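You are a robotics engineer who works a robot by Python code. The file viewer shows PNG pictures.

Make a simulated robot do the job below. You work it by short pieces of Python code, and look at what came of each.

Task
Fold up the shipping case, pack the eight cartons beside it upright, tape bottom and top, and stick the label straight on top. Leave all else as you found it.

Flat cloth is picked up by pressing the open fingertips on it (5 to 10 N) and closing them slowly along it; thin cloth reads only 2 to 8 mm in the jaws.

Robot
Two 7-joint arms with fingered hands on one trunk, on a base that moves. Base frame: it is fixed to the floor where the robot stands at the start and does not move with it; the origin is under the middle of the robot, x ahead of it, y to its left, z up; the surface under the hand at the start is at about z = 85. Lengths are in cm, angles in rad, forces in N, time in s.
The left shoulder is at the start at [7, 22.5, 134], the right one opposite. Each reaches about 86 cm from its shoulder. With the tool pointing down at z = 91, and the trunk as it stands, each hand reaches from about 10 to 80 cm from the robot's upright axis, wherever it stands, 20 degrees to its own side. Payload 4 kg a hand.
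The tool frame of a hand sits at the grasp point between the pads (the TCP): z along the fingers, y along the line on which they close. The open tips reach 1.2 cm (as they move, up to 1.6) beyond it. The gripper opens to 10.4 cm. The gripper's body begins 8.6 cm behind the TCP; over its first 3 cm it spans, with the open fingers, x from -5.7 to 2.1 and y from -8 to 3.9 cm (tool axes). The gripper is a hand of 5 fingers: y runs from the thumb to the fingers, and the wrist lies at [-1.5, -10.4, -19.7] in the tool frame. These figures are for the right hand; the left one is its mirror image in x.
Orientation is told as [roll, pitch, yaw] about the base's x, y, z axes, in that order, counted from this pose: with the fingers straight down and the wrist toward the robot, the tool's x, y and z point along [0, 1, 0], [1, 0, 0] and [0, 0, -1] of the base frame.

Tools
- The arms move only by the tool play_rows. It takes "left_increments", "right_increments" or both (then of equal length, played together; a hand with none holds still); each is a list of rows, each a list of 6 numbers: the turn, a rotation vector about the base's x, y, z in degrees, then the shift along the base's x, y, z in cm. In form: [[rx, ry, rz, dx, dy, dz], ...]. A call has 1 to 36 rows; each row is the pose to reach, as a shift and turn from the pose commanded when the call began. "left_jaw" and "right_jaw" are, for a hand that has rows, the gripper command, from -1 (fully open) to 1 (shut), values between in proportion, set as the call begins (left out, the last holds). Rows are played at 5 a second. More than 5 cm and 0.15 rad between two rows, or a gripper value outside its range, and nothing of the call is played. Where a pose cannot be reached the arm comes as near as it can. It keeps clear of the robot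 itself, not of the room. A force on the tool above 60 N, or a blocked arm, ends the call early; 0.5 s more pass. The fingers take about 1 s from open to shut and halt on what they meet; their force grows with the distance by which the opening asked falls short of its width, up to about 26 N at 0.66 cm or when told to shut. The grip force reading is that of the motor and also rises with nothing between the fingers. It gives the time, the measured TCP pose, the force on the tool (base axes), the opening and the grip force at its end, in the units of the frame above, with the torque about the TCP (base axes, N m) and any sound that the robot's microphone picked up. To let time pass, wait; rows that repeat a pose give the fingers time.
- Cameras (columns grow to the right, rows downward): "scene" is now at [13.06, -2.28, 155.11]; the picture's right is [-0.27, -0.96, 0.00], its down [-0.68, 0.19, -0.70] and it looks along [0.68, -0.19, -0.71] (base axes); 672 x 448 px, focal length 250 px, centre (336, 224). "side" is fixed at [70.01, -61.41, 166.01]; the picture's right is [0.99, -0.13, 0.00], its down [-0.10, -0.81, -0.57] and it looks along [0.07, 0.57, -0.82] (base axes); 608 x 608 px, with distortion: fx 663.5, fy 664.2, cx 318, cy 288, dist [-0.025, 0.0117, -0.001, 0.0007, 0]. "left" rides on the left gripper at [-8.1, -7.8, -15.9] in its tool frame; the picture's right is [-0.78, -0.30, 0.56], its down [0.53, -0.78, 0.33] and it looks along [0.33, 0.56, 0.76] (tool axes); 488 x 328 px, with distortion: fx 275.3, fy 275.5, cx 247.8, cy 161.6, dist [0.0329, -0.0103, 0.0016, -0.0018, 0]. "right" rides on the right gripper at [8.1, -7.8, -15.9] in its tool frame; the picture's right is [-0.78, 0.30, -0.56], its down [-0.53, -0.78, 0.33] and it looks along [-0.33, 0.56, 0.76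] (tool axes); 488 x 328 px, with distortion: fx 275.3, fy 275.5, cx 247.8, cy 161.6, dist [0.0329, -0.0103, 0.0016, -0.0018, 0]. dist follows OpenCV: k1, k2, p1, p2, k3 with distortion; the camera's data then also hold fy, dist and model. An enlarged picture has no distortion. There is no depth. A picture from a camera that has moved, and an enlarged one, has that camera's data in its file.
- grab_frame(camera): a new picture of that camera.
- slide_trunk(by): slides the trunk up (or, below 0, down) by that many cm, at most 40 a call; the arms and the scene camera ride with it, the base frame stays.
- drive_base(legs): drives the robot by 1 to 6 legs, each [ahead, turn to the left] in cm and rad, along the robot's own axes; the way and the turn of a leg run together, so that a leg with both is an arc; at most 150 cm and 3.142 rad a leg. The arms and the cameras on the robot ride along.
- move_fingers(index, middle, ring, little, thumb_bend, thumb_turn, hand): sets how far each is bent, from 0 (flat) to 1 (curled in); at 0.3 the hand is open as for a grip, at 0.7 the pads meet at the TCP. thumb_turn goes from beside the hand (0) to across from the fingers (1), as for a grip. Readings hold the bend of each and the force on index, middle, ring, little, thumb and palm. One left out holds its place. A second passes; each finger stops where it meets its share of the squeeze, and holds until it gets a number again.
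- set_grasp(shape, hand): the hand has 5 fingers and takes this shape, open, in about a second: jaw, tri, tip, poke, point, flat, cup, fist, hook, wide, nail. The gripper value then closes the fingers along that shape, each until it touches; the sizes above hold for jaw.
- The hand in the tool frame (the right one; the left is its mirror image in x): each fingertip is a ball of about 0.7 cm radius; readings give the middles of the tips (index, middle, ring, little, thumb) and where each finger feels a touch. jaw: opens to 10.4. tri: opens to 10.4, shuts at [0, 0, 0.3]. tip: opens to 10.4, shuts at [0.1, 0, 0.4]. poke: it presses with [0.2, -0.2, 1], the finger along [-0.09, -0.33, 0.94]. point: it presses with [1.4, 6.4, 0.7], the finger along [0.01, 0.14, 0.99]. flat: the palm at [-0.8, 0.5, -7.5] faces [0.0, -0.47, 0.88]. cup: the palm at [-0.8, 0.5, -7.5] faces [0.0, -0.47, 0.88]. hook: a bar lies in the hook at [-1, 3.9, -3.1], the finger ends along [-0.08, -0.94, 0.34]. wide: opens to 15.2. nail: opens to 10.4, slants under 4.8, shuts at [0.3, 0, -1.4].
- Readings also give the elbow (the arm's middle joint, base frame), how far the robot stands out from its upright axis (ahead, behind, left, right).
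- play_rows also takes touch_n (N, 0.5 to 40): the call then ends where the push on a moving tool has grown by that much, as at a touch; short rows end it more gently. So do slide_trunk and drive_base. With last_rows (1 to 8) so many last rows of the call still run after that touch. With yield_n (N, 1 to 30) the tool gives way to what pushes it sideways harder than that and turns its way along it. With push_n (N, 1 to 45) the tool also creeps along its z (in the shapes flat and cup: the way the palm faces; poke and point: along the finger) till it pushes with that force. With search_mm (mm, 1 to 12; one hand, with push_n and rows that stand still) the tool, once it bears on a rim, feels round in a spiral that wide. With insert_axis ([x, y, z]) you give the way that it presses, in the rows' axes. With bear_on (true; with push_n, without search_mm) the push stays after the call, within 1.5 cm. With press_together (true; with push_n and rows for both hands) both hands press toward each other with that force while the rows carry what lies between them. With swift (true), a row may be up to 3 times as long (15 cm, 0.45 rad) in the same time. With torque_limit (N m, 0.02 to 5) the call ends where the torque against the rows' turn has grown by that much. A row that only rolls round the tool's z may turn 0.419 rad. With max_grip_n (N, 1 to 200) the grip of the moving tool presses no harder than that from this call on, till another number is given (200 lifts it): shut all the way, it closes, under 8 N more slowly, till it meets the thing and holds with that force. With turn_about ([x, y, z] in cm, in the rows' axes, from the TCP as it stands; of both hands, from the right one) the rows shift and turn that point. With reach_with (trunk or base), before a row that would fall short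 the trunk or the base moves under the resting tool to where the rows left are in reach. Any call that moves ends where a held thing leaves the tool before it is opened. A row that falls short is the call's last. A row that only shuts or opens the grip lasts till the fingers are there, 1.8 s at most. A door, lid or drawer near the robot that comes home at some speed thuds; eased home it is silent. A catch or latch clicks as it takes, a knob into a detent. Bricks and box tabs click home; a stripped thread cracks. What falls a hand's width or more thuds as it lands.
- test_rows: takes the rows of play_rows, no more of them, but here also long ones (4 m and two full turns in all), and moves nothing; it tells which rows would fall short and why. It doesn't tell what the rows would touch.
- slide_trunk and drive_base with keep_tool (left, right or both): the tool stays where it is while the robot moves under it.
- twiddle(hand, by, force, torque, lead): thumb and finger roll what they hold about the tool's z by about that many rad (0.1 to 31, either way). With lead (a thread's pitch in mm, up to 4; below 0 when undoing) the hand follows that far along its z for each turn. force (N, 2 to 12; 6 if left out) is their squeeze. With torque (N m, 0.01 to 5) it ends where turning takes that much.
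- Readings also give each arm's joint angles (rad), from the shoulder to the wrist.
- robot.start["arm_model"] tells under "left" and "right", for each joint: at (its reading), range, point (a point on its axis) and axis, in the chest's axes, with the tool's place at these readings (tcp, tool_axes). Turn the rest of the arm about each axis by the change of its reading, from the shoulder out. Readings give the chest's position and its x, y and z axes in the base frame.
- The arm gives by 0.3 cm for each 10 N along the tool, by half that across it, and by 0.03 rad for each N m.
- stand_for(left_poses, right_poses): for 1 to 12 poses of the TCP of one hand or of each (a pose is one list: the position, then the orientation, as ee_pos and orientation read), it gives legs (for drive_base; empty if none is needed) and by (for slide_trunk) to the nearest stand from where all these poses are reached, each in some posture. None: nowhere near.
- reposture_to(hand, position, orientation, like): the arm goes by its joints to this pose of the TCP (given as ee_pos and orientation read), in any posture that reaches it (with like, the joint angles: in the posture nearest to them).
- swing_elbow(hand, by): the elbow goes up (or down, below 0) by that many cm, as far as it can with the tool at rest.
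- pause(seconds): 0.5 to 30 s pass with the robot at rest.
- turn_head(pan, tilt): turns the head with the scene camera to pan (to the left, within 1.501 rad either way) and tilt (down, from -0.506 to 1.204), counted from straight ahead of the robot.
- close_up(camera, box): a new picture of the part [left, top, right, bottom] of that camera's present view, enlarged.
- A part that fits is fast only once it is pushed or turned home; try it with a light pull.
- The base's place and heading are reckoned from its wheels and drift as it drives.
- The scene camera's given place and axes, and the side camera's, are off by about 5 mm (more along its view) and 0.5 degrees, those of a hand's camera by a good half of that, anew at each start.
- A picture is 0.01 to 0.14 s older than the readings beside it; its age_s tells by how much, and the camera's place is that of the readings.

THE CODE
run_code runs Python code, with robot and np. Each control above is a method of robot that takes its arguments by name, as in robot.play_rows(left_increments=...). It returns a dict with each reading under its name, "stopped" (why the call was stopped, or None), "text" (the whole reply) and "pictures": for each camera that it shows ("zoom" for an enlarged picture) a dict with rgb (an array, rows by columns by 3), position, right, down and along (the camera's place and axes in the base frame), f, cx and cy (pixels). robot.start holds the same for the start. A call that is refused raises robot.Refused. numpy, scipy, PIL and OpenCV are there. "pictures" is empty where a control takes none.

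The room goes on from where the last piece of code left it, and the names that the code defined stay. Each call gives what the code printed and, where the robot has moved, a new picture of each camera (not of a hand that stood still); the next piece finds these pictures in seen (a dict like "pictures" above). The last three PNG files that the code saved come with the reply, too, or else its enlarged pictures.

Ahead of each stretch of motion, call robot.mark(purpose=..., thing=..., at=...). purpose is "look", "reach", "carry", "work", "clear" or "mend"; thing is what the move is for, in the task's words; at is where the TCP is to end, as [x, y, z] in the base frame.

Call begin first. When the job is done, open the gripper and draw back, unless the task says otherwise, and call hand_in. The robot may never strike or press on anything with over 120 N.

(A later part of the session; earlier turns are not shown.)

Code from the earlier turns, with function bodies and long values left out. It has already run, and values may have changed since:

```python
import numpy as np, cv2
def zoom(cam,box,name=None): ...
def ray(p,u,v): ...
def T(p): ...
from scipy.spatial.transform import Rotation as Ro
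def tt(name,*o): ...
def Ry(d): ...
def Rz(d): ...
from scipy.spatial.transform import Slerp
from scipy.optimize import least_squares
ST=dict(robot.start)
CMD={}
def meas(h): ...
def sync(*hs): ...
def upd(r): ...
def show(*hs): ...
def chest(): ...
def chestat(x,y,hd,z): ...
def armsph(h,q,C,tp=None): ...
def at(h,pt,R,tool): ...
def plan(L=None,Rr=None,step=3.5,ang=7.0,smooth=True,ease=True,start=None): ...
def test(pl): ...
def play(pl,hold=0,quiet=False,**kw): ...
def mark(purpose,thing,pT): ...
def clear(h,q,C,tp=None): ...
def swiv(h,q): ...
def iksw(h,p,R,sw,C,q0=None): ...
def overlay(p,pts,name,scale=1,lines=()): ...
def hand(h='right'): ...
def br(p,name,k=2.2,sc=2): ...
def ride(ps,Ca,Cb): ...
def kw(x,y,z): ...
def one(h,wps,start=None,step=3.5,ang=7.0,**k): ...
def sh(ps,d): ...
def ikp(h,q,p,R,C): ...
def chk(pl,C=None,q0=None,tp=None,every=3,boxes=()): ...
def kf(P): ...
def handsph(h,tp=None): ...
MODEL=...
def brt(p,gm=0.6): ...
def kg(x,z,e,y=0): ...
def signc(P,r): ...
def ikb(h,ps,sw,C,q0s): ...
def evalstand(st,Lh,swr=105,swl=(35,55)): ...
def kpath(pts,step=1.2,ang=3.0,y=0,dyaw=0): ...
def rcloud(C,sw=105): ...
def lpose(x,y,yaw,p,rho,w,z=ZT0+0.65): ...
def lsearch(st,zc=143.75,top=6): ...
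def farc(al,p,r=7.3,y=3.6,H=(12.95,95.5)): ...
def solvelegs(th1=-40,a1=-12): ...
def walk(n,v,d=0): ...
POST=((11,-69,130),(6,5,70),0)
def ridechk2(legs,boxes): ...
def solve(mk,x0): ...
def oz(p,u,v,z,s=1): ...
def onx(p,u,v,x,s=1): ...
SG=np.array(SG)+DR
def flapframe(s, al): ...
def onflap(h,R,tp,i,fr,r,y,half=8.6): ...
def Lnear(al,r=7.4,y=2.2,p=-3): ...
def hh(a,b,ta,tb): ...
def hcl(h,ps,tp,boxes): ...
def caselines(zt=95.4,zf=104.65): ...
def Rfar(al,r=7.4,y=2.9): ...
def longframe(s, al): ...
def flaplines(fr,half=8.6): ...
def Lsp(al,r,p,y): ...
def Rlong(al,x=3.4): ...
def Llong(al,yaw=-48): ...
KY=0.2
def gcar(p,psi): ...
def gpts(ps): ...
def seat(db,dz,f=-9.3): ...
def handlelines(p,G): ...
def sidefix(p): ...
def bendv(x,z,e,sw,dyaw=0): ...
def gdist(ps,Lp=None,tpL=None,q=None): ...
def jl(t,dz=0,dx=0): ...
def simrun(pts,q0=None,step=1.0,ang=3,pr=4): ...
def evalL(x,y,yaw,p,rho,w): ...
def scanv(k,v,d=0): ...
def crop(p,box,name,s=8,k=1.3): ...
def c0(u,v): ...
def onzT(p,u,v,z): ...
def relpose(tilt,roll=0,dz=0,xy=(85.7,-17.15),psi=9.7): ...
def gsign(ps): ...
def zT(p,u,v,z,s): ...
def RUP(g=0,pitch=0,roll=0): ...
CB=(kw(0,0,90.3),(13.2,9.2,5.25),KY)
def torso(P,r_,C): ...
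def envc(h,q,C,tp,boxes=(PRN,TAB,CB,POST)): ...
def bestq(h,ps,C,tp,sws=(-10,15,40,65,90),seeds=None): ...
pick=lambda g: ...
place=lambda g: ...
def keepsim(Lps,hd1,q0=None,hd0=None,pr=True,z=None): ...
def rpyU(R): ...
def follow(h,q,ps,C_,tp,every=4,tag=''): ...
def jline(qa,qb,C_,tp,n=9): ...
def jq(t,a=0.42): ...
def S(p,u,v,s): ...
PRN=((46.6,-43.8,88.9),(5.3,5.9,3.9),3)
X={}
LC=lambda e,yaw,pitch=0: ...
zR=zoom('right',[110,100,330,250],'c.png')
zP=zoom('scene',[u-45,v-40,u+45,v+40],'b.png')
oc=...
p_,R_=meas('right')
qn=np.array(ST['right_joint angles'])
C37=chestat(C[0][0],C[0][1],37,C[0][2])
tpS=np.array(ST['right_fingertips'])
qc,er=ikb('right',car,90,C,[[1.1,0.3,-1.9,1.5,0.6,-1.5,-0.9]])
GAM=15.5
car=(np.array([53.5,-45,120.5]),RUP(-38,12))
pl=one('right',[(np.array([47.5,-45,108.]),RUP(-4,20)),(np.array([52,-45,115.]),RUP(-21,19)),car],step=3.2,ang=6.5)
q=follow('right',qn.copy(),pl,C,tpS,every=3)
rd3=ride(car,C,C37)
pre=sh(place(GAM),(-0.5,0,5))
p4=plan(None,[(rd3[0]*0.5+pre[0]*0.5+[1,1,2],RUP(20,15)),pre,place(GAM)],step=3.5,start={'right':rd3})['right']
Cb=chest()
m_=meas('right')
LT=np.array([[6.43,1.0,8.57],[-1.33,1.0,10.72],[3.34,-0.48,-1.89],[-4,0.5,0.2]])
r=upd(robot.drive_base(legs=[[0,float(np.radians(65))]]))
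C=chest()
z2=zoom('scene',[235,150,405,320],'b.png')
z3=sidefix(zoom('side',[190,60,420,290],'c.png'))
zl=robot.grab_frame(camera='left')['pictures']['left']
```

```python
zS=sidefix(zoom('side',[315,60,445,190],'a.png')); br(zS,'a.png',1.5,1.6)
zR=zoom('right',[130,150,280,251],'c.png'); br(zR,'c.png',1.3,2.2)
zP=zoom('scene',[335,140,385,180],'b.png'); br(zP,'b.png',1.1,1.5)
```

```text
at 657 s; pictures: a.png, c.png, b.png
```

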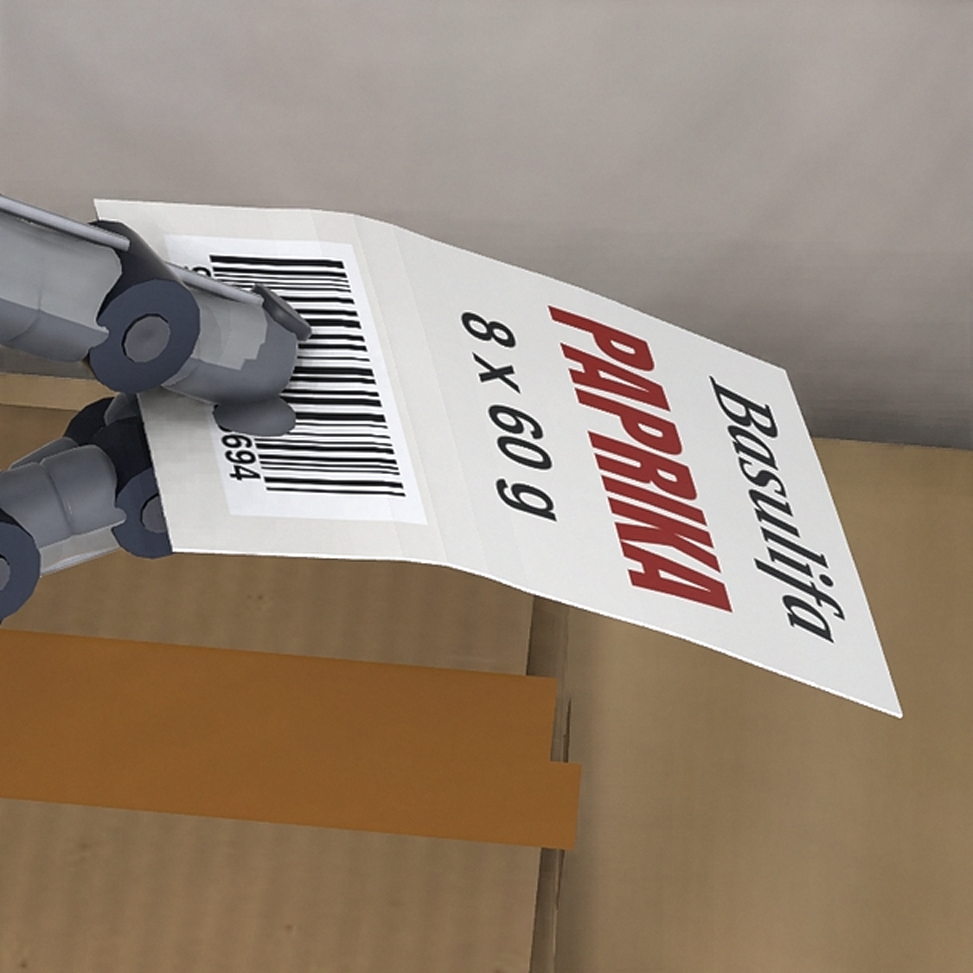

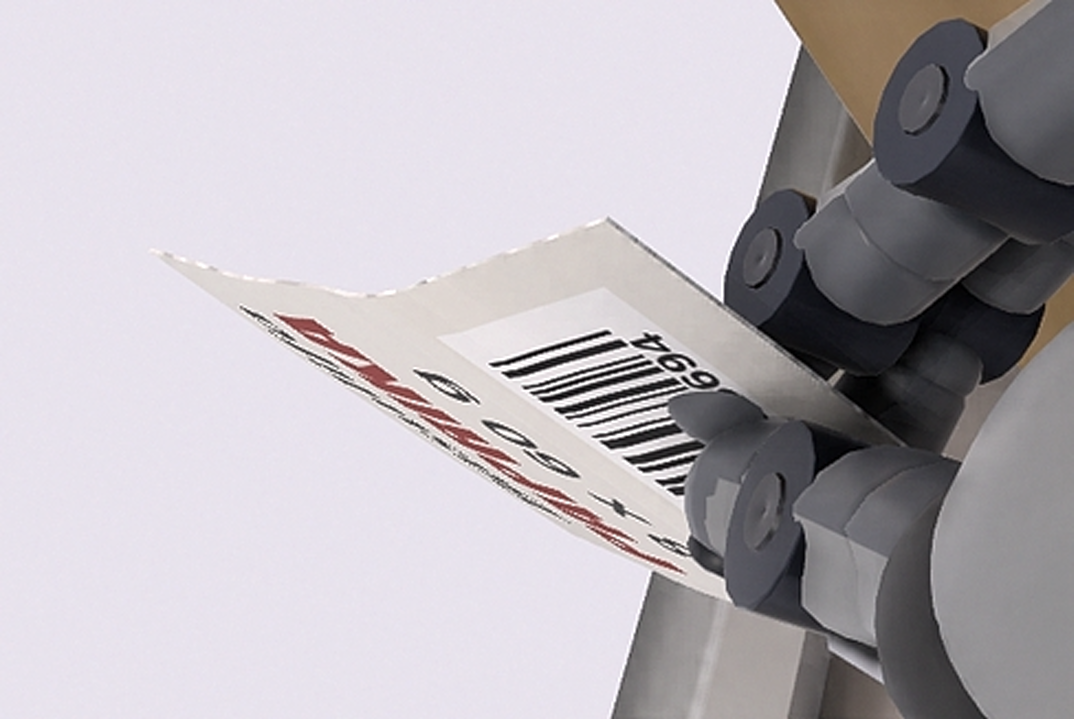

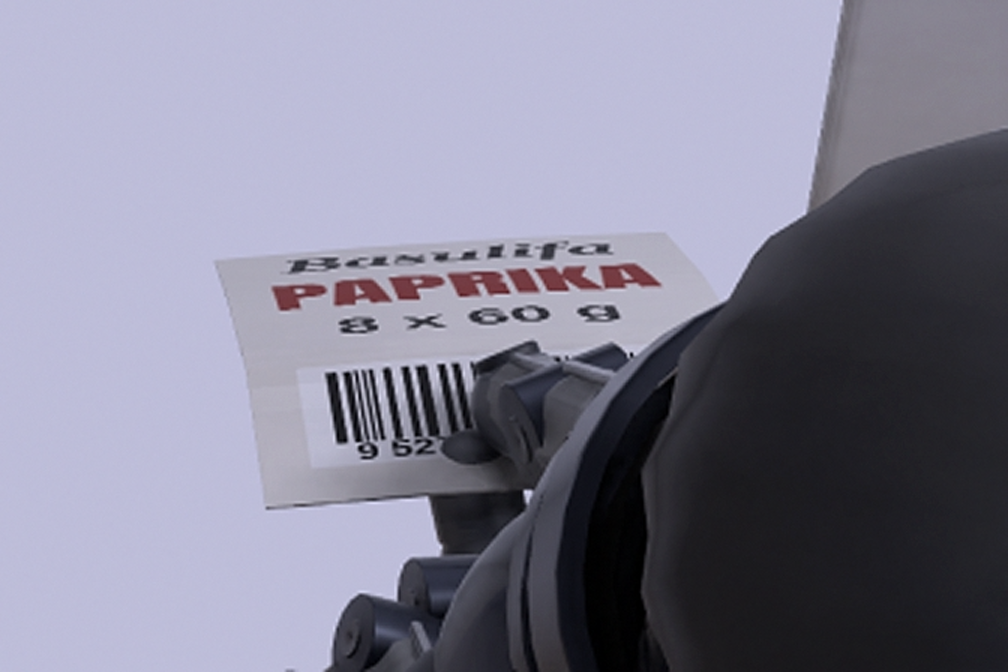

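```python
LW=7.55; LS=3.8
def labpts(x):
    R=Ro.from_rotvec(x[3:6]).as_matrix(); c=[np.zeros(3)]; a=0
    for k in range(3):
        a+=0 if k==0 else x[5+k]; c.append(c[-1]+LS*np.array([np.cos(a),0,-np.sin(a)]))
    P={}
    for k,nm in enumerate(('N','1','2','F')):
        for s,sg in (('L',1),('R',-1)): P[(nm+s) if nm in'NF' else (s+nm)]=x[:3]+R@(c[k]+[0,sg*LW/2,0])
    return P
def labfit(ob,x0,pri=(0.15,0.4,0.4)):
    def f(z):
        P=labpts(z); r=[]
        for j,(p,s,pts) in enumerate(ob):
            off=z[8+3*j:11+3*j]
            for k,(u,v) in pts.items():
                o,d=ray(p,(u+.5)/s-.5,(v+.5)/s-.5); o,d=T(o)+off,T(d); w=P[k]-o; r+=list((w-d*(w@d))/0.04)
            r+=list(off/pri[j])
        return np.r_[r,z[6:8]/0.5]
    s=least_squares(f,np.r_[x0,np.zeros(3*len(ob))]); print('rms %.2f'%np.sqrt(np.mean(s.fun**2)),'offs',s.x[8:].round(2),'hinges',np.degrees(s.x[6:8]).round(1)); return s.x[:8]
p_,R_=meas('right')
ob=[(zR,2.2,{'FR':(150,249),'R1':(372,296),'NR':(606,218)}),(zS,1.6,{'NL':(93,199),'L1':(355,213),'FL':(783,370),'FR':(902,715),'R1':(446,565),'NR':(173,551)}),(zP,1.5,{'FL':(215,260),'FR':(665,232),'NL':(266,509)})]
xl=labfit(ob,np.r_[p_-[1,0,0],0,0.1,0.1,0.2,0]); P=labpts(xl)
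LT={k:R_.T@(v-p_) for k,v in P.items()}
for k in P: print(k,P[k].round(2),LT[k].round(2))
RL=R_.T@Ro.from_rotvec(xl[3:6]).as_matrix(); print('label axes in tool',RL.round(2))
print('hand in label frame',rpyU(RL.T))
```

```text
rms 0.65 offs [-0.08 -0.08  0.08  0.37  0.36 -0.09  0.2   0.23 -0.46] hinges [17.   1.9]
NL [ 77.01  15.98 120.62] [-4.1   0.11  0.02]
NR [ 78.9    8.67 120.81] [ 3.31  0.23 -1.41]
L1 [ 80.64  16.9  119.99] [-3.38 -0.03  3.75]
R1 [ 82.53   9.59 120.18] [4.03 0.09 2.32]
L2 [ 83.95  17.71 118.3 ] [-2.7   0.94  7.36]
R2 [ 85.83  10.4  118.48] [4.72 1.06 5.92]
FL [ 87.19  18.5  116.49] [-2.02  2.04 10.93]
FR [ 89.08  11.19 116.68] [5.39 2.16 9.5 ]
label axes in tool [[ 0.19 -0.98  0.01]
 [-0.04 -0.02 -1.  ]
 [ 0.98  0.19 -0.04]]
hand in label frame yaw 11 pitch 2 ydown 1.00
at 657 s; pictures: none, as the robot has not moved
```

```python
ZT0=95.5; YL=-4.45; XF=5.7
tpS=np.array(ST['right_fingertips']); NC=(LT['NL']+LT['NR'])/2; H1=(LT['L1']+LT['R1'])/2; FC=(LT['FL']+LT['FR'])/2
def Rlab(th,dyaw=0): return Rz(KY+dyaw)@Ry(th)@RL.T
def land(th,h,xf=XF,y=YL,dyaw=0):
    # hinge 1 at height h, far segment flat, far edge at xf
    run=np.sqrt(LS**2-min(h,3.6)**2); return at('right',kw(xf-LS-run,y,ZT0+h),Rlab(th,dyaw),H1)
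def air(th,h,xf=XF,y=YL,dyaw=0): return at('right',kw(xf,y,ZT0+h),Rlab(th,dyaw),FC)
hs,hr=handsph('right',tpS); print(np.c_[hs,hr].round(1)[8:20].tolist())
for nm,ps in (('air',air(13,0)),('land',land(18,2.3)),('land',land(22,2.0)),('land',land(25,1.8))):
    Hh=hs@ps[1].T+ps[0]; print(nm,kf(ps[0]).round(2),rpyU(ps[1]),'hand above top %.2f'%((Hh[:,2]-hr).min()-ZT0))
PLc=land(20,2.1); qn=np.array(ST['right_joint angles']); qL=np.array(ST['left_joint angles']); tpL=np.array(ST['left_fingertips'])
for sw in (80,95,105):
    q0,er=iksw('right',*CMD['right'],sw,C,qn); el=armsph('right',q0,C)[0][7]
    p4=one('right',[(CMD['right'][0]*0.45+air(13,1.5)[0]*0.55+[1,1,3],Rlab(12,6)),air(13,1.5),PLc],step=3.5)
    print('sw',sw,el.round(1)); q4=follow('right',q0,p4,C,tpS,every=20)
print(armsph('right',qn,C)[0][7].round(1))
for yaw,p,rho in ((-65,14,4),(-55,12,4),(-50,10,3),(-75,12,3),(-60,8,2)):
    ps,tp,i=lpose(3.7,YL,yaw,p,rho,9.2,z=ZT0+0.7); q=qL.copy()
    for s_ in one('left',[sh(ps,(0,2,6)),ps],step=3): q,e1,e2=ikp('left',q,*s_,C)
    A,ra=armsph('left',q,C,tp); Bq,rb=armsph('right',q4,C,tpS); D=np.linalg.norm(A[:,None]-Bq[None],axis=2)-ra[:,None]-rb[None]
    print(yaw,p,rho,'i',i,'err %.1f'%max(e1,e2*20),q.round(2),'arms %.1f'%D.min(),np.unravel_index(D.argmin(),D.shape),'wall %.1f'%(55.3-A[:,1]-ra).min(),kf(tp@ps[1].T+ps[0])[[0,1,4]].round(1).tolist())
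```

```text
[[0.3, -4.6, -7.3, 1.9], [0.8, 0.4, 0.4, 0.7], [-0.7, 0.4, 0.1, 0.7], [-2.5, -0.4, -6.6, 0.7], [-3.7, -0.5, -7.0, 0.7], [0.1, -0.5, 0.3, 0.7], [1.2, 3.6, -3.8, 0.9], [1.0, 2.0, -1.0, 0.8], [-0.8, 4.0, -4.1, 0.9], [-0.8, 2.0, -1.3, 0.8], [-2.8, 2.2, -3.3, 0.9], [-2.6, 0.9, -4.4, 0.8]]
air [ -3.74  -4.7  100.23] yaw 12 pitch 15 ydown 0.97 hand above top 1.08
land [-3.97 -4.7  98.88] yaw 12 pitch 20 ydown 0.94 hand above top 0.17
land [-4.09 -4.7  98.77] yaw 12 pitch 24 ydown 0.91 hand above top 0.44
land [-4.14 -4.7  98.72] yaw 12 pitch 27 ydown 0.89 hand above top 0.67
sw 80 [ 66.6 -24.5 133.9]
   0 [ 78.  14. 120.] yaw 24 pitch 12 ydown 0.98 [ 0.94  1.01 -1.19  2.27  0.52 -1.5  -1.77] sw 78 cl 15.1(1) elb [ 67. -23. 133.]
   9 [67. 26. 99.] yaw 12 pitch 22 ydown 0.93 [ 0.82  0.37 -1.53  1.66  0.31 -1.49 -1.29] sw 68 cl 3.6(0) elb [ 63.  -5. 122.]
 n 10 margin 0.25 clear 3.5 err 0.0 xmax 79.4
sw 95 [ 68.5 -23.6 140.9]
   0 [ 78.  14. 120.] yaw 24 pitch 12 ydown 0.98 [ 1.43  1.04 -1.75  2.27  0.59 -1.35 -1.54] sw 95 cl 15.7(1) elb [ 69. -22. 140.]
   9 [67. 26. 99.] yaw 12 pitch 22 ydown 0.93 [ 1.06  0.35 -1.82  1.66  0.48 -1.4  -1.07] sw 85 cl 3.7(0) elb [ 66.  -2. 127.]
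 n 10 margin 0.25 clear 3.5 err 0.0 xmax 79.4
sw 105 [ 69.1 -22.2 145.6]
   0 [ 78.  14. 120.] yaw 24 pitch 12 ydown 0.98 [ 1.71  0.99 -2.07  2.27  0.62 -1.26 -1.4 ] sw 105 cl 15.6(1) elb [ 70. -20. 145.]
   9 [67. 26. 99.] yaw 12 pitch 22 ydown 0.93 [ 1.21  0.29 -2.02  1.66  0.59 -1.32 -0.93] sw 97 cl 3.7(0) elb [ 67.   1. 131.]
 n 10 margin 0.25 clear 3.5 err 0.0 xmax 79.4
[ 62.7 -23.4 125.3]
-65 14 4 i 0 err 0.0 [ 1.12 -0.37 -1.09  0.12  1.28 -1.07 -1.42] arms 4.7 (np.int64(18), np.int64(20)) wall 15.2 [[3.7, -4.4, 96.2], [5.2, -3.7, 96.3], [-0.3, 5.1, 98.9]]
-55 12 4 i 0 err 0.0 [ 1.01 -0.16 -1.15  0.59  1.18 -1.05 -1.01] arms 3.0 (np.int64(18), np.int64(20)) wall 12.8 [[3.7, -4.4, 96.2], [5.1, -3.5, 96.3], [-1.9, 4.4, 98.6]]
-50 10 3 i 0 err 0.0 [ 0.97 -0.12 -1.12  0.67  1.14 -1.04 -0.9 ] arms 2.5 (np.int64(18), np.int64(20)) wall 11.9 [[3.7, -4.4, 96.2], [5.0, -3.4, 96.2], [-2.7, 3.9, 98.2]]
-75 12 3 i 0 err 2.7 [ 1.13 -0.38 -1.07  0.05  1.34 -1.14 -1.65] arms 3.3 (np.int64(32), np.int64(31)) wall 14.0 [[3.7, -4.5, 96.2], [5.3, -4.0, 96.2], [1.5, 5.8, 98.6]]
-60 8 2 i 0 err 0.0 [ 1.06 -0.25 -1.07  0.32  1.33 -1.07 -1.32] arms 4.6 (np.int64(18), np.int64(20)) wall 13.1 [[3.7, -4.4, 96.2], [5.2, -3.6, 96.2], [-1.1, 5.0, 97.8]]
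at 657 s; pictures: none, as the robot has not moved
```

```python
r=upd(robot.swing_elbow(hand='right',by=14)); print(r['stopped']); sync('left','right'); show('right'); hand('right'); C=chest(); qn=np.array(ST['right_joint angles']); print(swiv('right',qn))
pin,tpP,iP=lpose(3.7,YL,-53,8,2,9.3,z=ZT0+0.7); hovL=sh(pin,(0,6,6.5))
A1=air(13,1.5)
pl=plan([(CMD['left'][0]*0.6+hovL[0]*0.4+[0,1,2],Slerp([0,1],Ro.from_matrix([CMD['left'][1],hovL[1]]))(0.4).as_matrix()),hovL],[(CMD['right'][0]*0.45+A1[0]*0.55+[1,0,2],Rlab(12,6)),A1],step=3.2,ang=6)
q=chk(pl,tp={'left':tpL,'right':tpS},every=3,boxes=[CB]); 
LTa=np.array(list(LT.values())+[FC,H1])
print([round(float((np.linalg.norm((LTa@b_[1].T+b_[0])[:,None]-(handsph('left',tpL)[0]@a_[1].T+a_[0])[None],axis=2)-handsph('left',tpL)[1][None]).min()),1) for a_,b_ in zip(pl['left'],pl['right'])])
test({'left':pl['left']+[sh(pin,(0,3,4)),sh(pin,(0,0,2)),pin],'right':pl['right']+[air(15,0.3),PLc,PLc]})
```

```text
None
right p [ 78.75  12.3  120.77] rpy [   0.   78. -154.] F [-0.3 -0.2  0.2] Tq [-0.03  0.03  0.  ] w 0.0 ff [7.3, 6.1, 0.0, 0.0, 12.7, 0.0] elb [ 68. -24. 140.] q [ 1.35  1.12 -1.64  2.29  0.59 -1.34 -1.63]
tips [[0.82, 0.39, 0.4], [-0.74, 0.39, 0.12], [-2.49, -0.43, -6.57], [-3.73, -0.52, -7.04], [0.14, -0.53, 0.32]]
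bend [0.7, 0.71, 1.0, 1.0, 0.71, 1.0] ff [7.3, 6.1, 0.0, 0.0, 12.7, 0.0] grip 14.4
['right_touch: [[0.78, 0.0, 0.39], [-0.83, -0.02, 0.13], -, -, [0.08, -0.11, 0.34]]']
92.30655629716318
0 l [ 72.  36. 119.] elb [ 32.  45. 124.] [ 0.9  0.2 -0.7  1.3  1.2 -1.2 -0.6] || r [ 78.  13. 120.] elb [ 69. -22. 139.] [ 1.3  1.1 -1.6  2.3  0.6 -1.4 -1.6]
3 l [ 72.  37. 116.] elb [ 33.  45. 126.] [ 1.   0.1 -0.7  1.2  1.2 -1.3 -0.7] || r [ 75.  19. 114.] elb [ 70. -14. 135.] [ 1.2  0.8 -1.7  2.1  0.5 -1.5 -1.4]
6 l [ 72.  37. 111.] elb [ 35.  44. 127.] [ 1.   0.1 -0.8  1.   1.1 -1.3 -0.9] || r [ 71.  23. 108.] elb [ 69.  -7. 130.] [ 1.1  0.5 -1.7  1.9  0.4 -1.6 -1.2]
9 l [ 72.  37. 104.] elb [ 38.  41. 128.] [ 1.  -0.  -0.9  0.7  1.2 -1.2 -1.1] || r [ 68.  26. 102.] elb [ 66.  -2. 127.] [ 1.   0.3 -1.8  1.7  0.4 -1.5 -1.1]
n 10 {'l sign': (27.1, 9, 18), 'l err': (-0.0, 9, 0), 'l wall': (3.0, 1, 7), 'l elbwall': (3.0, 1, 7), 'l box': (6.4, 9, 27), 'r sign': (3.5, 9, 18), 'r err': (-0.0, 9, 0), 'r box': (2.5, 9, 34), 'arms': (7.8, 9, 0)}
[14.1, 12.6, 11.2, 9.8, 8.4, 7.1, 5.9, 5.0, 4.2, 3.7]
TEST: every row is in reach
at 659 s; pictures: scene, side
```

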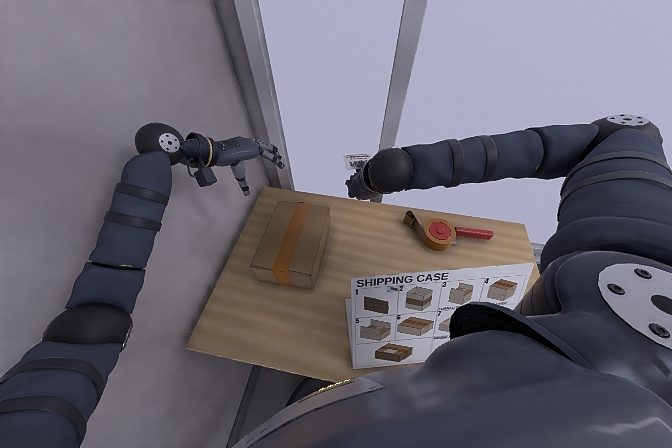

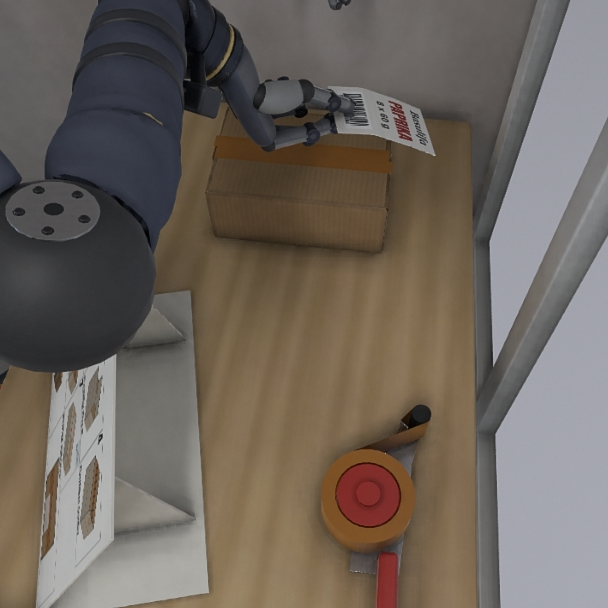

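```python
A1=air(13,2.0)
pl=plan([(CMD['left'][0]*0.6+hovL[0]*0.4+[0,0.3,2],Slerp([0,1],Ro.from_matrix([CMD['left'][1],hovL[1]]))(0.4).as_matrix()),hovL],[(CMD['right'][0]*0.45+A1[0]*0.55+[1,0,2],Rlab(12,6)),A1],step=3.0,ang=6)
mark('carry','label',PLc[0])
r=play(pl,hold=1); hand('right'); C=chest(); print(clear('right',np.array(ST['right_joint angles']),C,tpS))
p_,R_=meas('right'); LO=[[p_+R_@LT[k] for k in('NL','L1','L2','FL','FR','R2','R1','NR','NL')]]
TG=[[kw(x,y,ZT0) for x,y in((-5.7,YL-3.78),(5.7,YL-3.78),(5.7,YL+3.78),(-5.7,YL+3.78),(-5.7,YL-3.78))]]
zS=sidefix(zoom('side',[235,100,400,225],'a.png')); overlay(brt(zS),[],'a.png',1.9,LO+TG+caselines(ZT0,ZT0)[1:2])
zR=zoom('right',[90,120,290,255],'c.png'); overlay(brt(zR),[],'c.png',2.2,LO+TG+caselines(ZT0,ZT0)[1:2])
zl=robot.grab_frame(camera='left')['pictures']['left']; overlay(brt(zl),[],'b.png',2.2,LO+TG+caselines(ZT0,ZT0)[1:2])
```

```text
["left joints allow a turn about the tool's z of: [0.175, -1.92]", "right joints allow a turn about the tool's z of: [4.014, -1.745]", 'stops so far: 2']
left p [ 72.31  37.12 103.74] rpy [  2.   8. -52.] F [-0.3  0.4 -0.7] Tq [-0.01  0.01  0.04] w 9.36 ff [0.0, 0.0, 0.0, 0.1, 0.0, 0.1] elb [ 37.  41. 128.] q [ 1.04 -0.05 -0.93  0.69  1.16 -1.22 -1.05]
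right p [ 67.75  26.32 102.24] rpy [  -8.   75. -177.] F [ 0.1  0.9 -0.2] Tq [0.   0.   0.02] w 0.0 ff [6.8, 5.5, 0.0, 0.0, 12.3, 0.0] elb [ 65.  -2. 126.] q [ 1.    0.35 -1.74  1.73  0.34 -1.56 -1.12]
tips [[0.96, 0.43, 0.37], [-0.97, 0.51, 0.2], [-2.49, -0.43, -6.57], [-3.73, -0.52, -7.04], [-0.05, -0.68, 0.25]]
bend [0.7, 0.71, 1.0, 1.0, 0.7, 1.0] ff [6.8, 5.5, 0.0, 0.0, 12.3, 0.0] grip 13.7
['right_touch: [[0.86, -0.08, 0.38], [-0.84, 0.01, 0.21], -, -, [0.1, -0.08, 0.33]]']
sign 3.6(18) wall 23.3(38) elb [ 65.  -2. 126.]
at 661 s; pictures: scene, right, left, side, a.png, c.png, b.png
```

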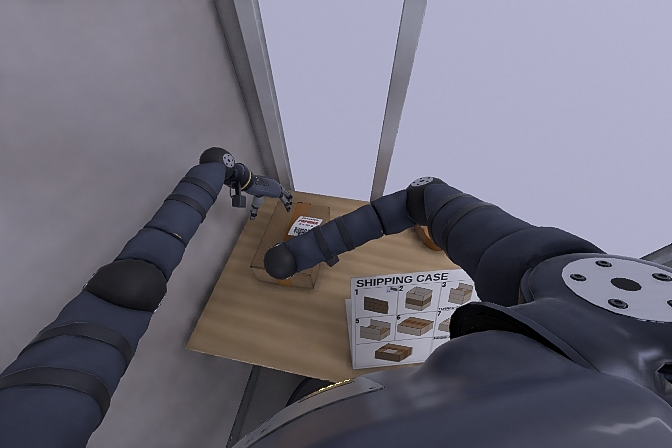

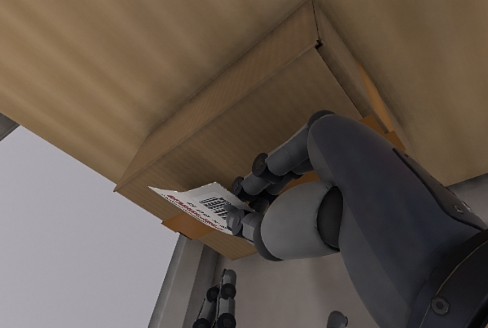

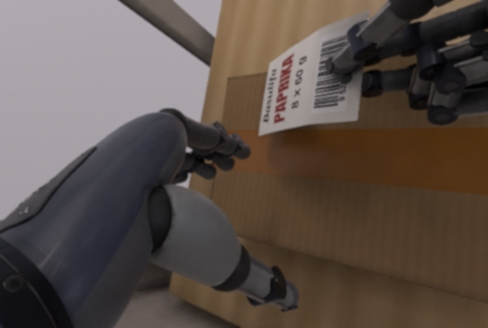

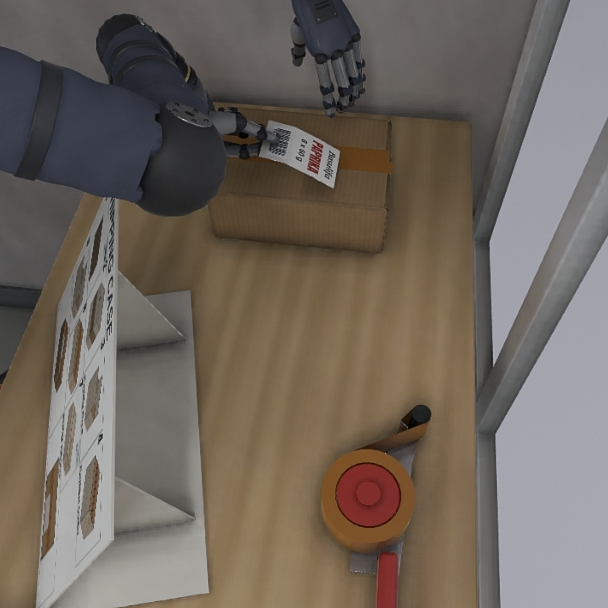

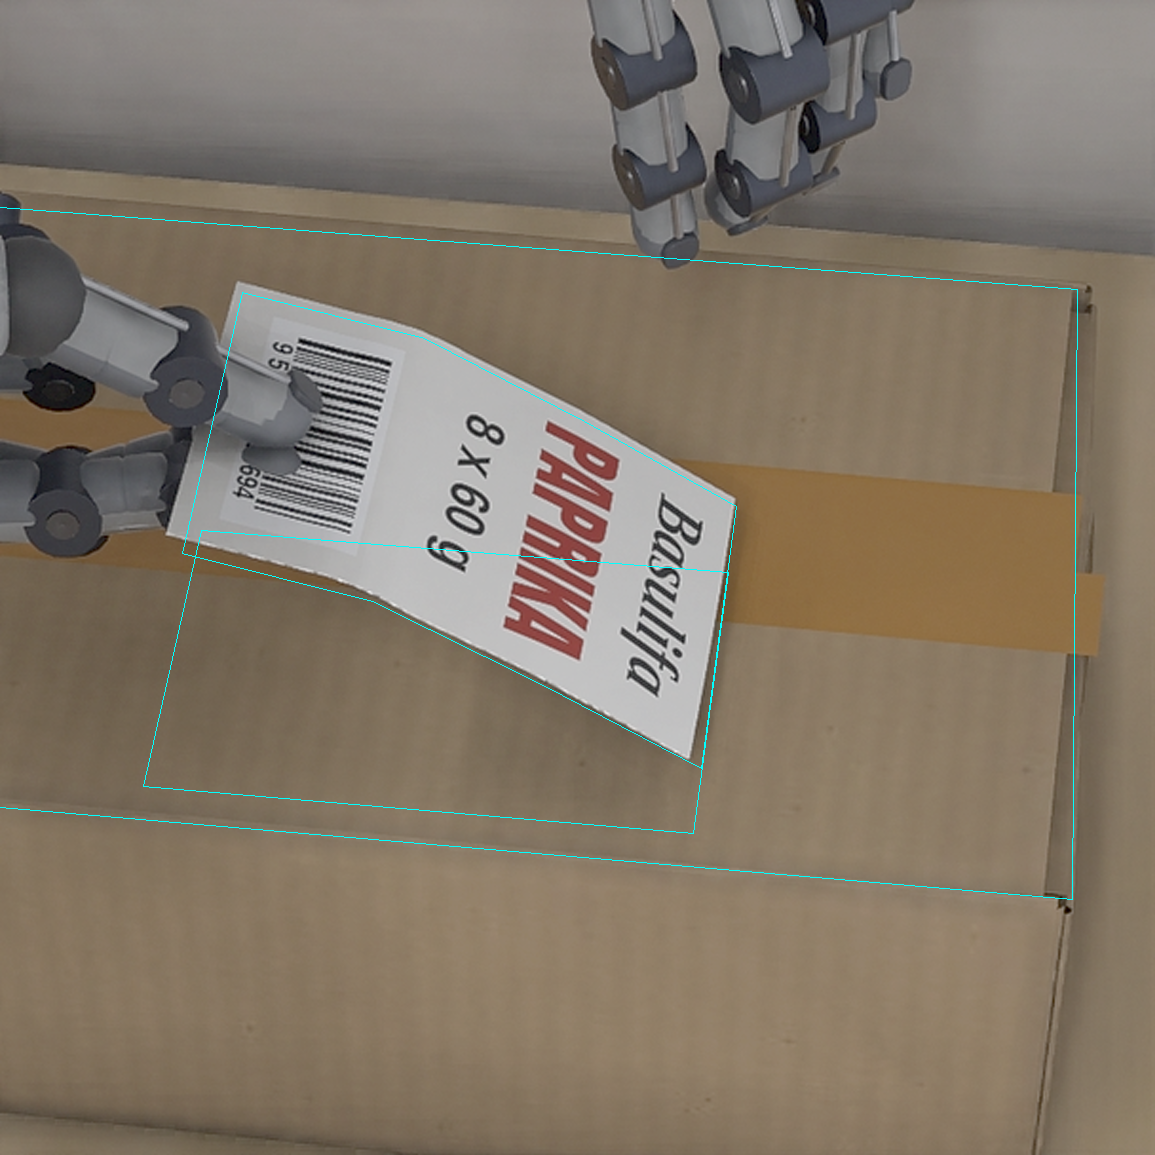

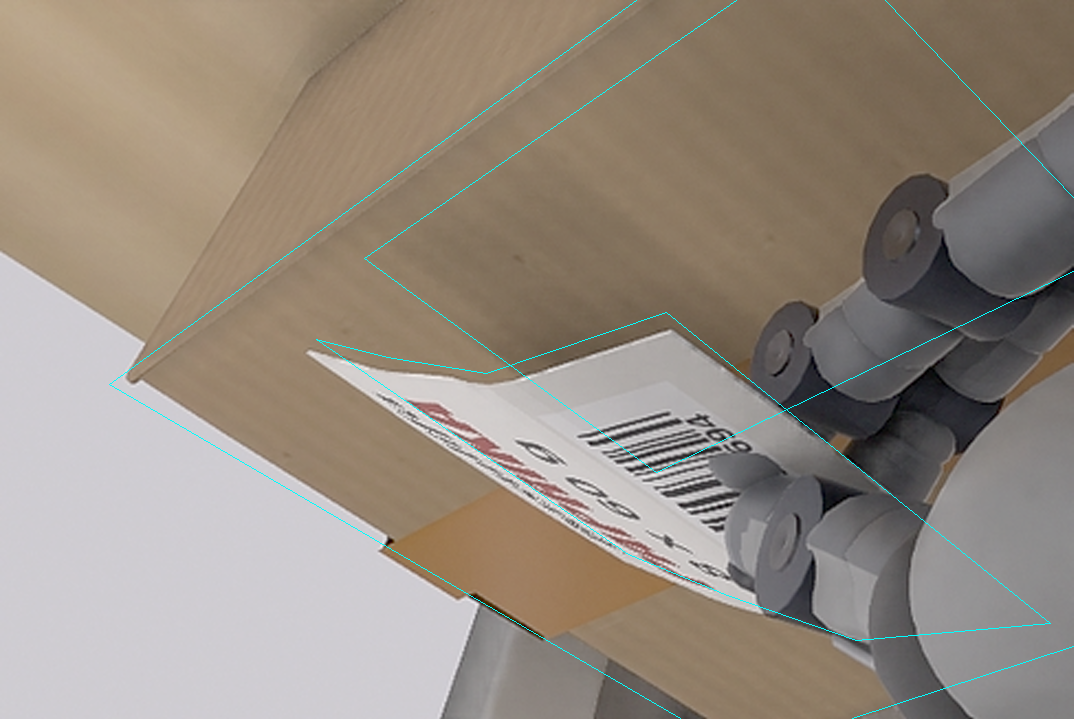

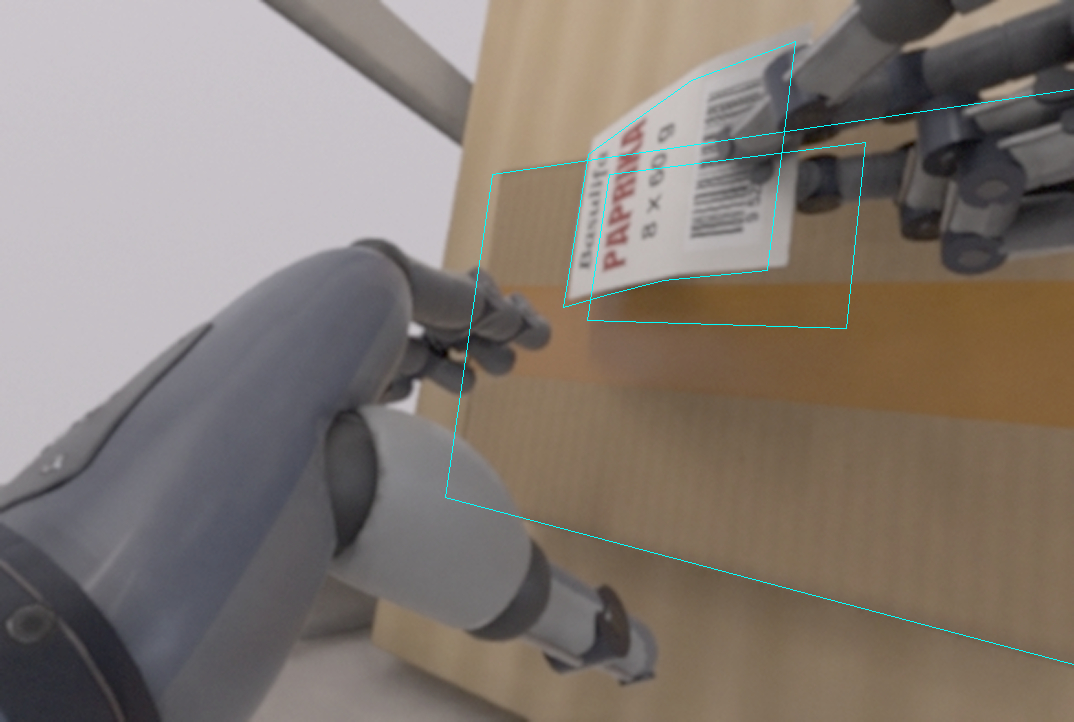

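```python
ob=[(zR,2.2,{'FR':(307,351),'R1':(495,384),'NR':(670,329)}),(zS,1.9,{'NL':(237,282),'L1':(420,328),'FL':(736,498),'FR':(690,759),'R1':(358,587),'NR':(166,534)}),(zl,2.2,{'FL':(570,301),'FR':(594,139),'NR':(810,24),'NL':(788,265)})]
x0=np.r_[p_+R_@NC,Ro.from_matrix(R_@RL).as_rotvec(),0.3,0]
xl=labfit(ob,x0,pri=(0.15,0.3,0.3)); P=labpts(xl)
for k in P: print(k,kf(P[k]).round(2))
Rw=Ro.from_rotvec(xl[3:6]).as_matrix(); yax=Rw[:,1]; print('label y axis',yax.round(3),'yaw %.2f roll %.2f'%(np.degrees(np.arctan2(-yax[0],yax[1])),np.degrees(np.arcsin(yax[2]))))
a=[zT(zS,u,v,ZT0+0.08,1.9) for u,v in ((5,557),(1099,655),(700,462),(1082,495))]; print(kf(np.array(a)).round(2),np.degrees(np.arctan2(*(a[1]-a[0])[[1,0]])))
a=[zT(zl,u,v,ZT0+0.08,2.2) for u,v in ((500,287),(1070,281),(520,372),(1070,428))]; print(kf(np.array(a)).round(2),np.degrees(np.arctan2(*(a[0]-a[1])[[1,0]])),np.degrees(np.arctan2(*(a[2]-a[3])[[1,0]])))
```

```text
rms 1.01 offs [-0.07 -0.08  0.12 -0.14  0.32 -0.32  0.4  -0.   -0.15] hinges [ 9.4 13.7]
NL [ -4.58  -0.75 102.53]
NR [ -4.66  -8.3  102.73]
L1 [ -0.89  -0.81 101.64]
R1 [ -0.97  -8.36 101.83]
L2 [  2.6   -0.89 100.15]
R2 [  2.52  -8.43 100.34]
FL [ 5.64 -0.98 97.87]
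FR [ 5.57 -8.52 98.07]
label y axis [ 0.01  1.   -0.03] yaw -0.39 roll -1.47
[[-9.73 -2.05 95.58]
 [13.71 -2.31 95.58]
 [ 4.78  2.55 95.58]
 [13.11  2.46 95.58]] -0.44192506090404016
[[ 11.39  -2.33  95.58]
 [-12.03  -2.41  95.58]
 [  9.1    2.2   95.58]
 [-12.19   2.32  95.58]] 0.4108540027036861 -0.1282092650763386
at 661 s; pictures: none, as the robot has not moved
```

```python
KY=0.05; YL=-4.4
LT={k:R_.T@(v-p_) for k,v in P.items()}; RL=R_.T@Rw; NC=(LT['NL']+LT['NR'])/2; H1=(LT['L1']+LT['R1'])/2; FC=(LT['FL']+LT['FR'])/2
PLc=land(20,2.15); A0=air(14,0.0,xf=5.3); print(kf(CMD['right'][0]).round(2),kf(A0[0]).round(2),kf(PLc[0]).round(2))
tpS=np.array(ST['right_fingertips']); hs,hr=handsph('right',tpS); print(((hs@PLc[1].T+PLc[0])[:,2]-hr).min()-ZT0)
pin,tpP,iP=lpose(3.6,YL,-53,8,2,9.3,z=ZT0+0.7)
pl=plan([sh(pin,(0,2.5,5)),sh(pin,(0,0,2.6))],[A0,PLc],step=1.0,ang=2)
n=len(pl['right']); print(n); q=chk(pl,tp={'left':tpL,'right':tpS},every=0,boxes=[CB]); test(pl)
mark('work','label',PLc[0])
r=play(pl,hold=1); hand('right')
p_,R_=meas('right')
TG=[[kw(x,y,ZT0) for x,y in((-5.7,YL-3.78),(5.7,YL-3.78),(5.7,YL+3.78),(-5.7,YL+3.78),(-5.7,YL-3.78))]]
zS=sidefix(zoom('side',[225,110,375,225],'a.png')); overlay(brt(zS),[],'a.png',1.8,TG)
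zR=zoom('right',[90,120,290,255],'c.png'); overlay(brt(zR),[],'c.png',2.2,TG)
zl=robot.grab_frame(camera='left')['pictures']['left']; overlay(brt(zl),[],'b.png',2.2,TG)
```

```text
[ -3.73  -4.71 102.23] [-3.89 -4.67 99.82] [-3.84 -4.67 98.44]
-0.19561425242865482
9
n 9 {'l sign': (20.6, 8, 18), 'l err': (-0.0, 8, 0), 'l wall': (6.9, 0, 17), 'l elbwall': (7.4, 0, 7), 'l box': (2.5, 8, 27), 'r sign': (2.8, 4, 18), 'r err': (-0.0, 8, 0), 'r box': (-0.2, 8, 34), 'arms': (4.9, 8, 0)}
TEST: every row is in reach
["left joints allow a turn about the tool's z of: [0.175, -1.571]", "right joints allow a turn about the tool's z of: [3.665, -2.094]", 'stops so far: 2']
left p [ 72.33  31.25 100.04] rpy [  2.   8. -52.] F [-0.4 -0.2  0.1] Tq [ 0.01 -0.02  0.  ] w 9.36 ff [0.0, 0.0, 0.0, 0.0, 0.1, 0.1] elb [ 38.  41. 128.] q [ 1.07 -0.07 -1.31  0.71  1.41 -1.01 -0.93]
right p [67.46 26.26 98.49] rpy [-13.  68. 178.] F [1.  1.9 3.6] Tq [ 0.08  0.21 -0.07] w 0.0 ff [6.2, 11.0, 0.1, 0.1, 12.6, 0.0] elb [ 65.  -3. 125.] q [ 0.95  0.38 -1.72  1.67  0.38 -1.41 -1.13]
tips [[0.96, 0.43, 0.37], [-0.88, 0.4, 0.21], [-2.49, -0.43, -6.57], [-3.73, -0.52, -7.04], [-0.05, -0.68, 0.25]]
bend [0.7, 0.71, 1.0, 1.0, 0.7, 1.0] ff [6.2, 11.0, 0.1, 0.1, 12.6, 0.0] grip 13.9
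['right_touch: [[0.87, -0.11, 0.39], [-0.85, -0.15, 0.2], -, -, [-0.09, -0.16, 0.32]]']
at 664 s; pictures: scene, right, left, side, a.png, c.png, b.png
```

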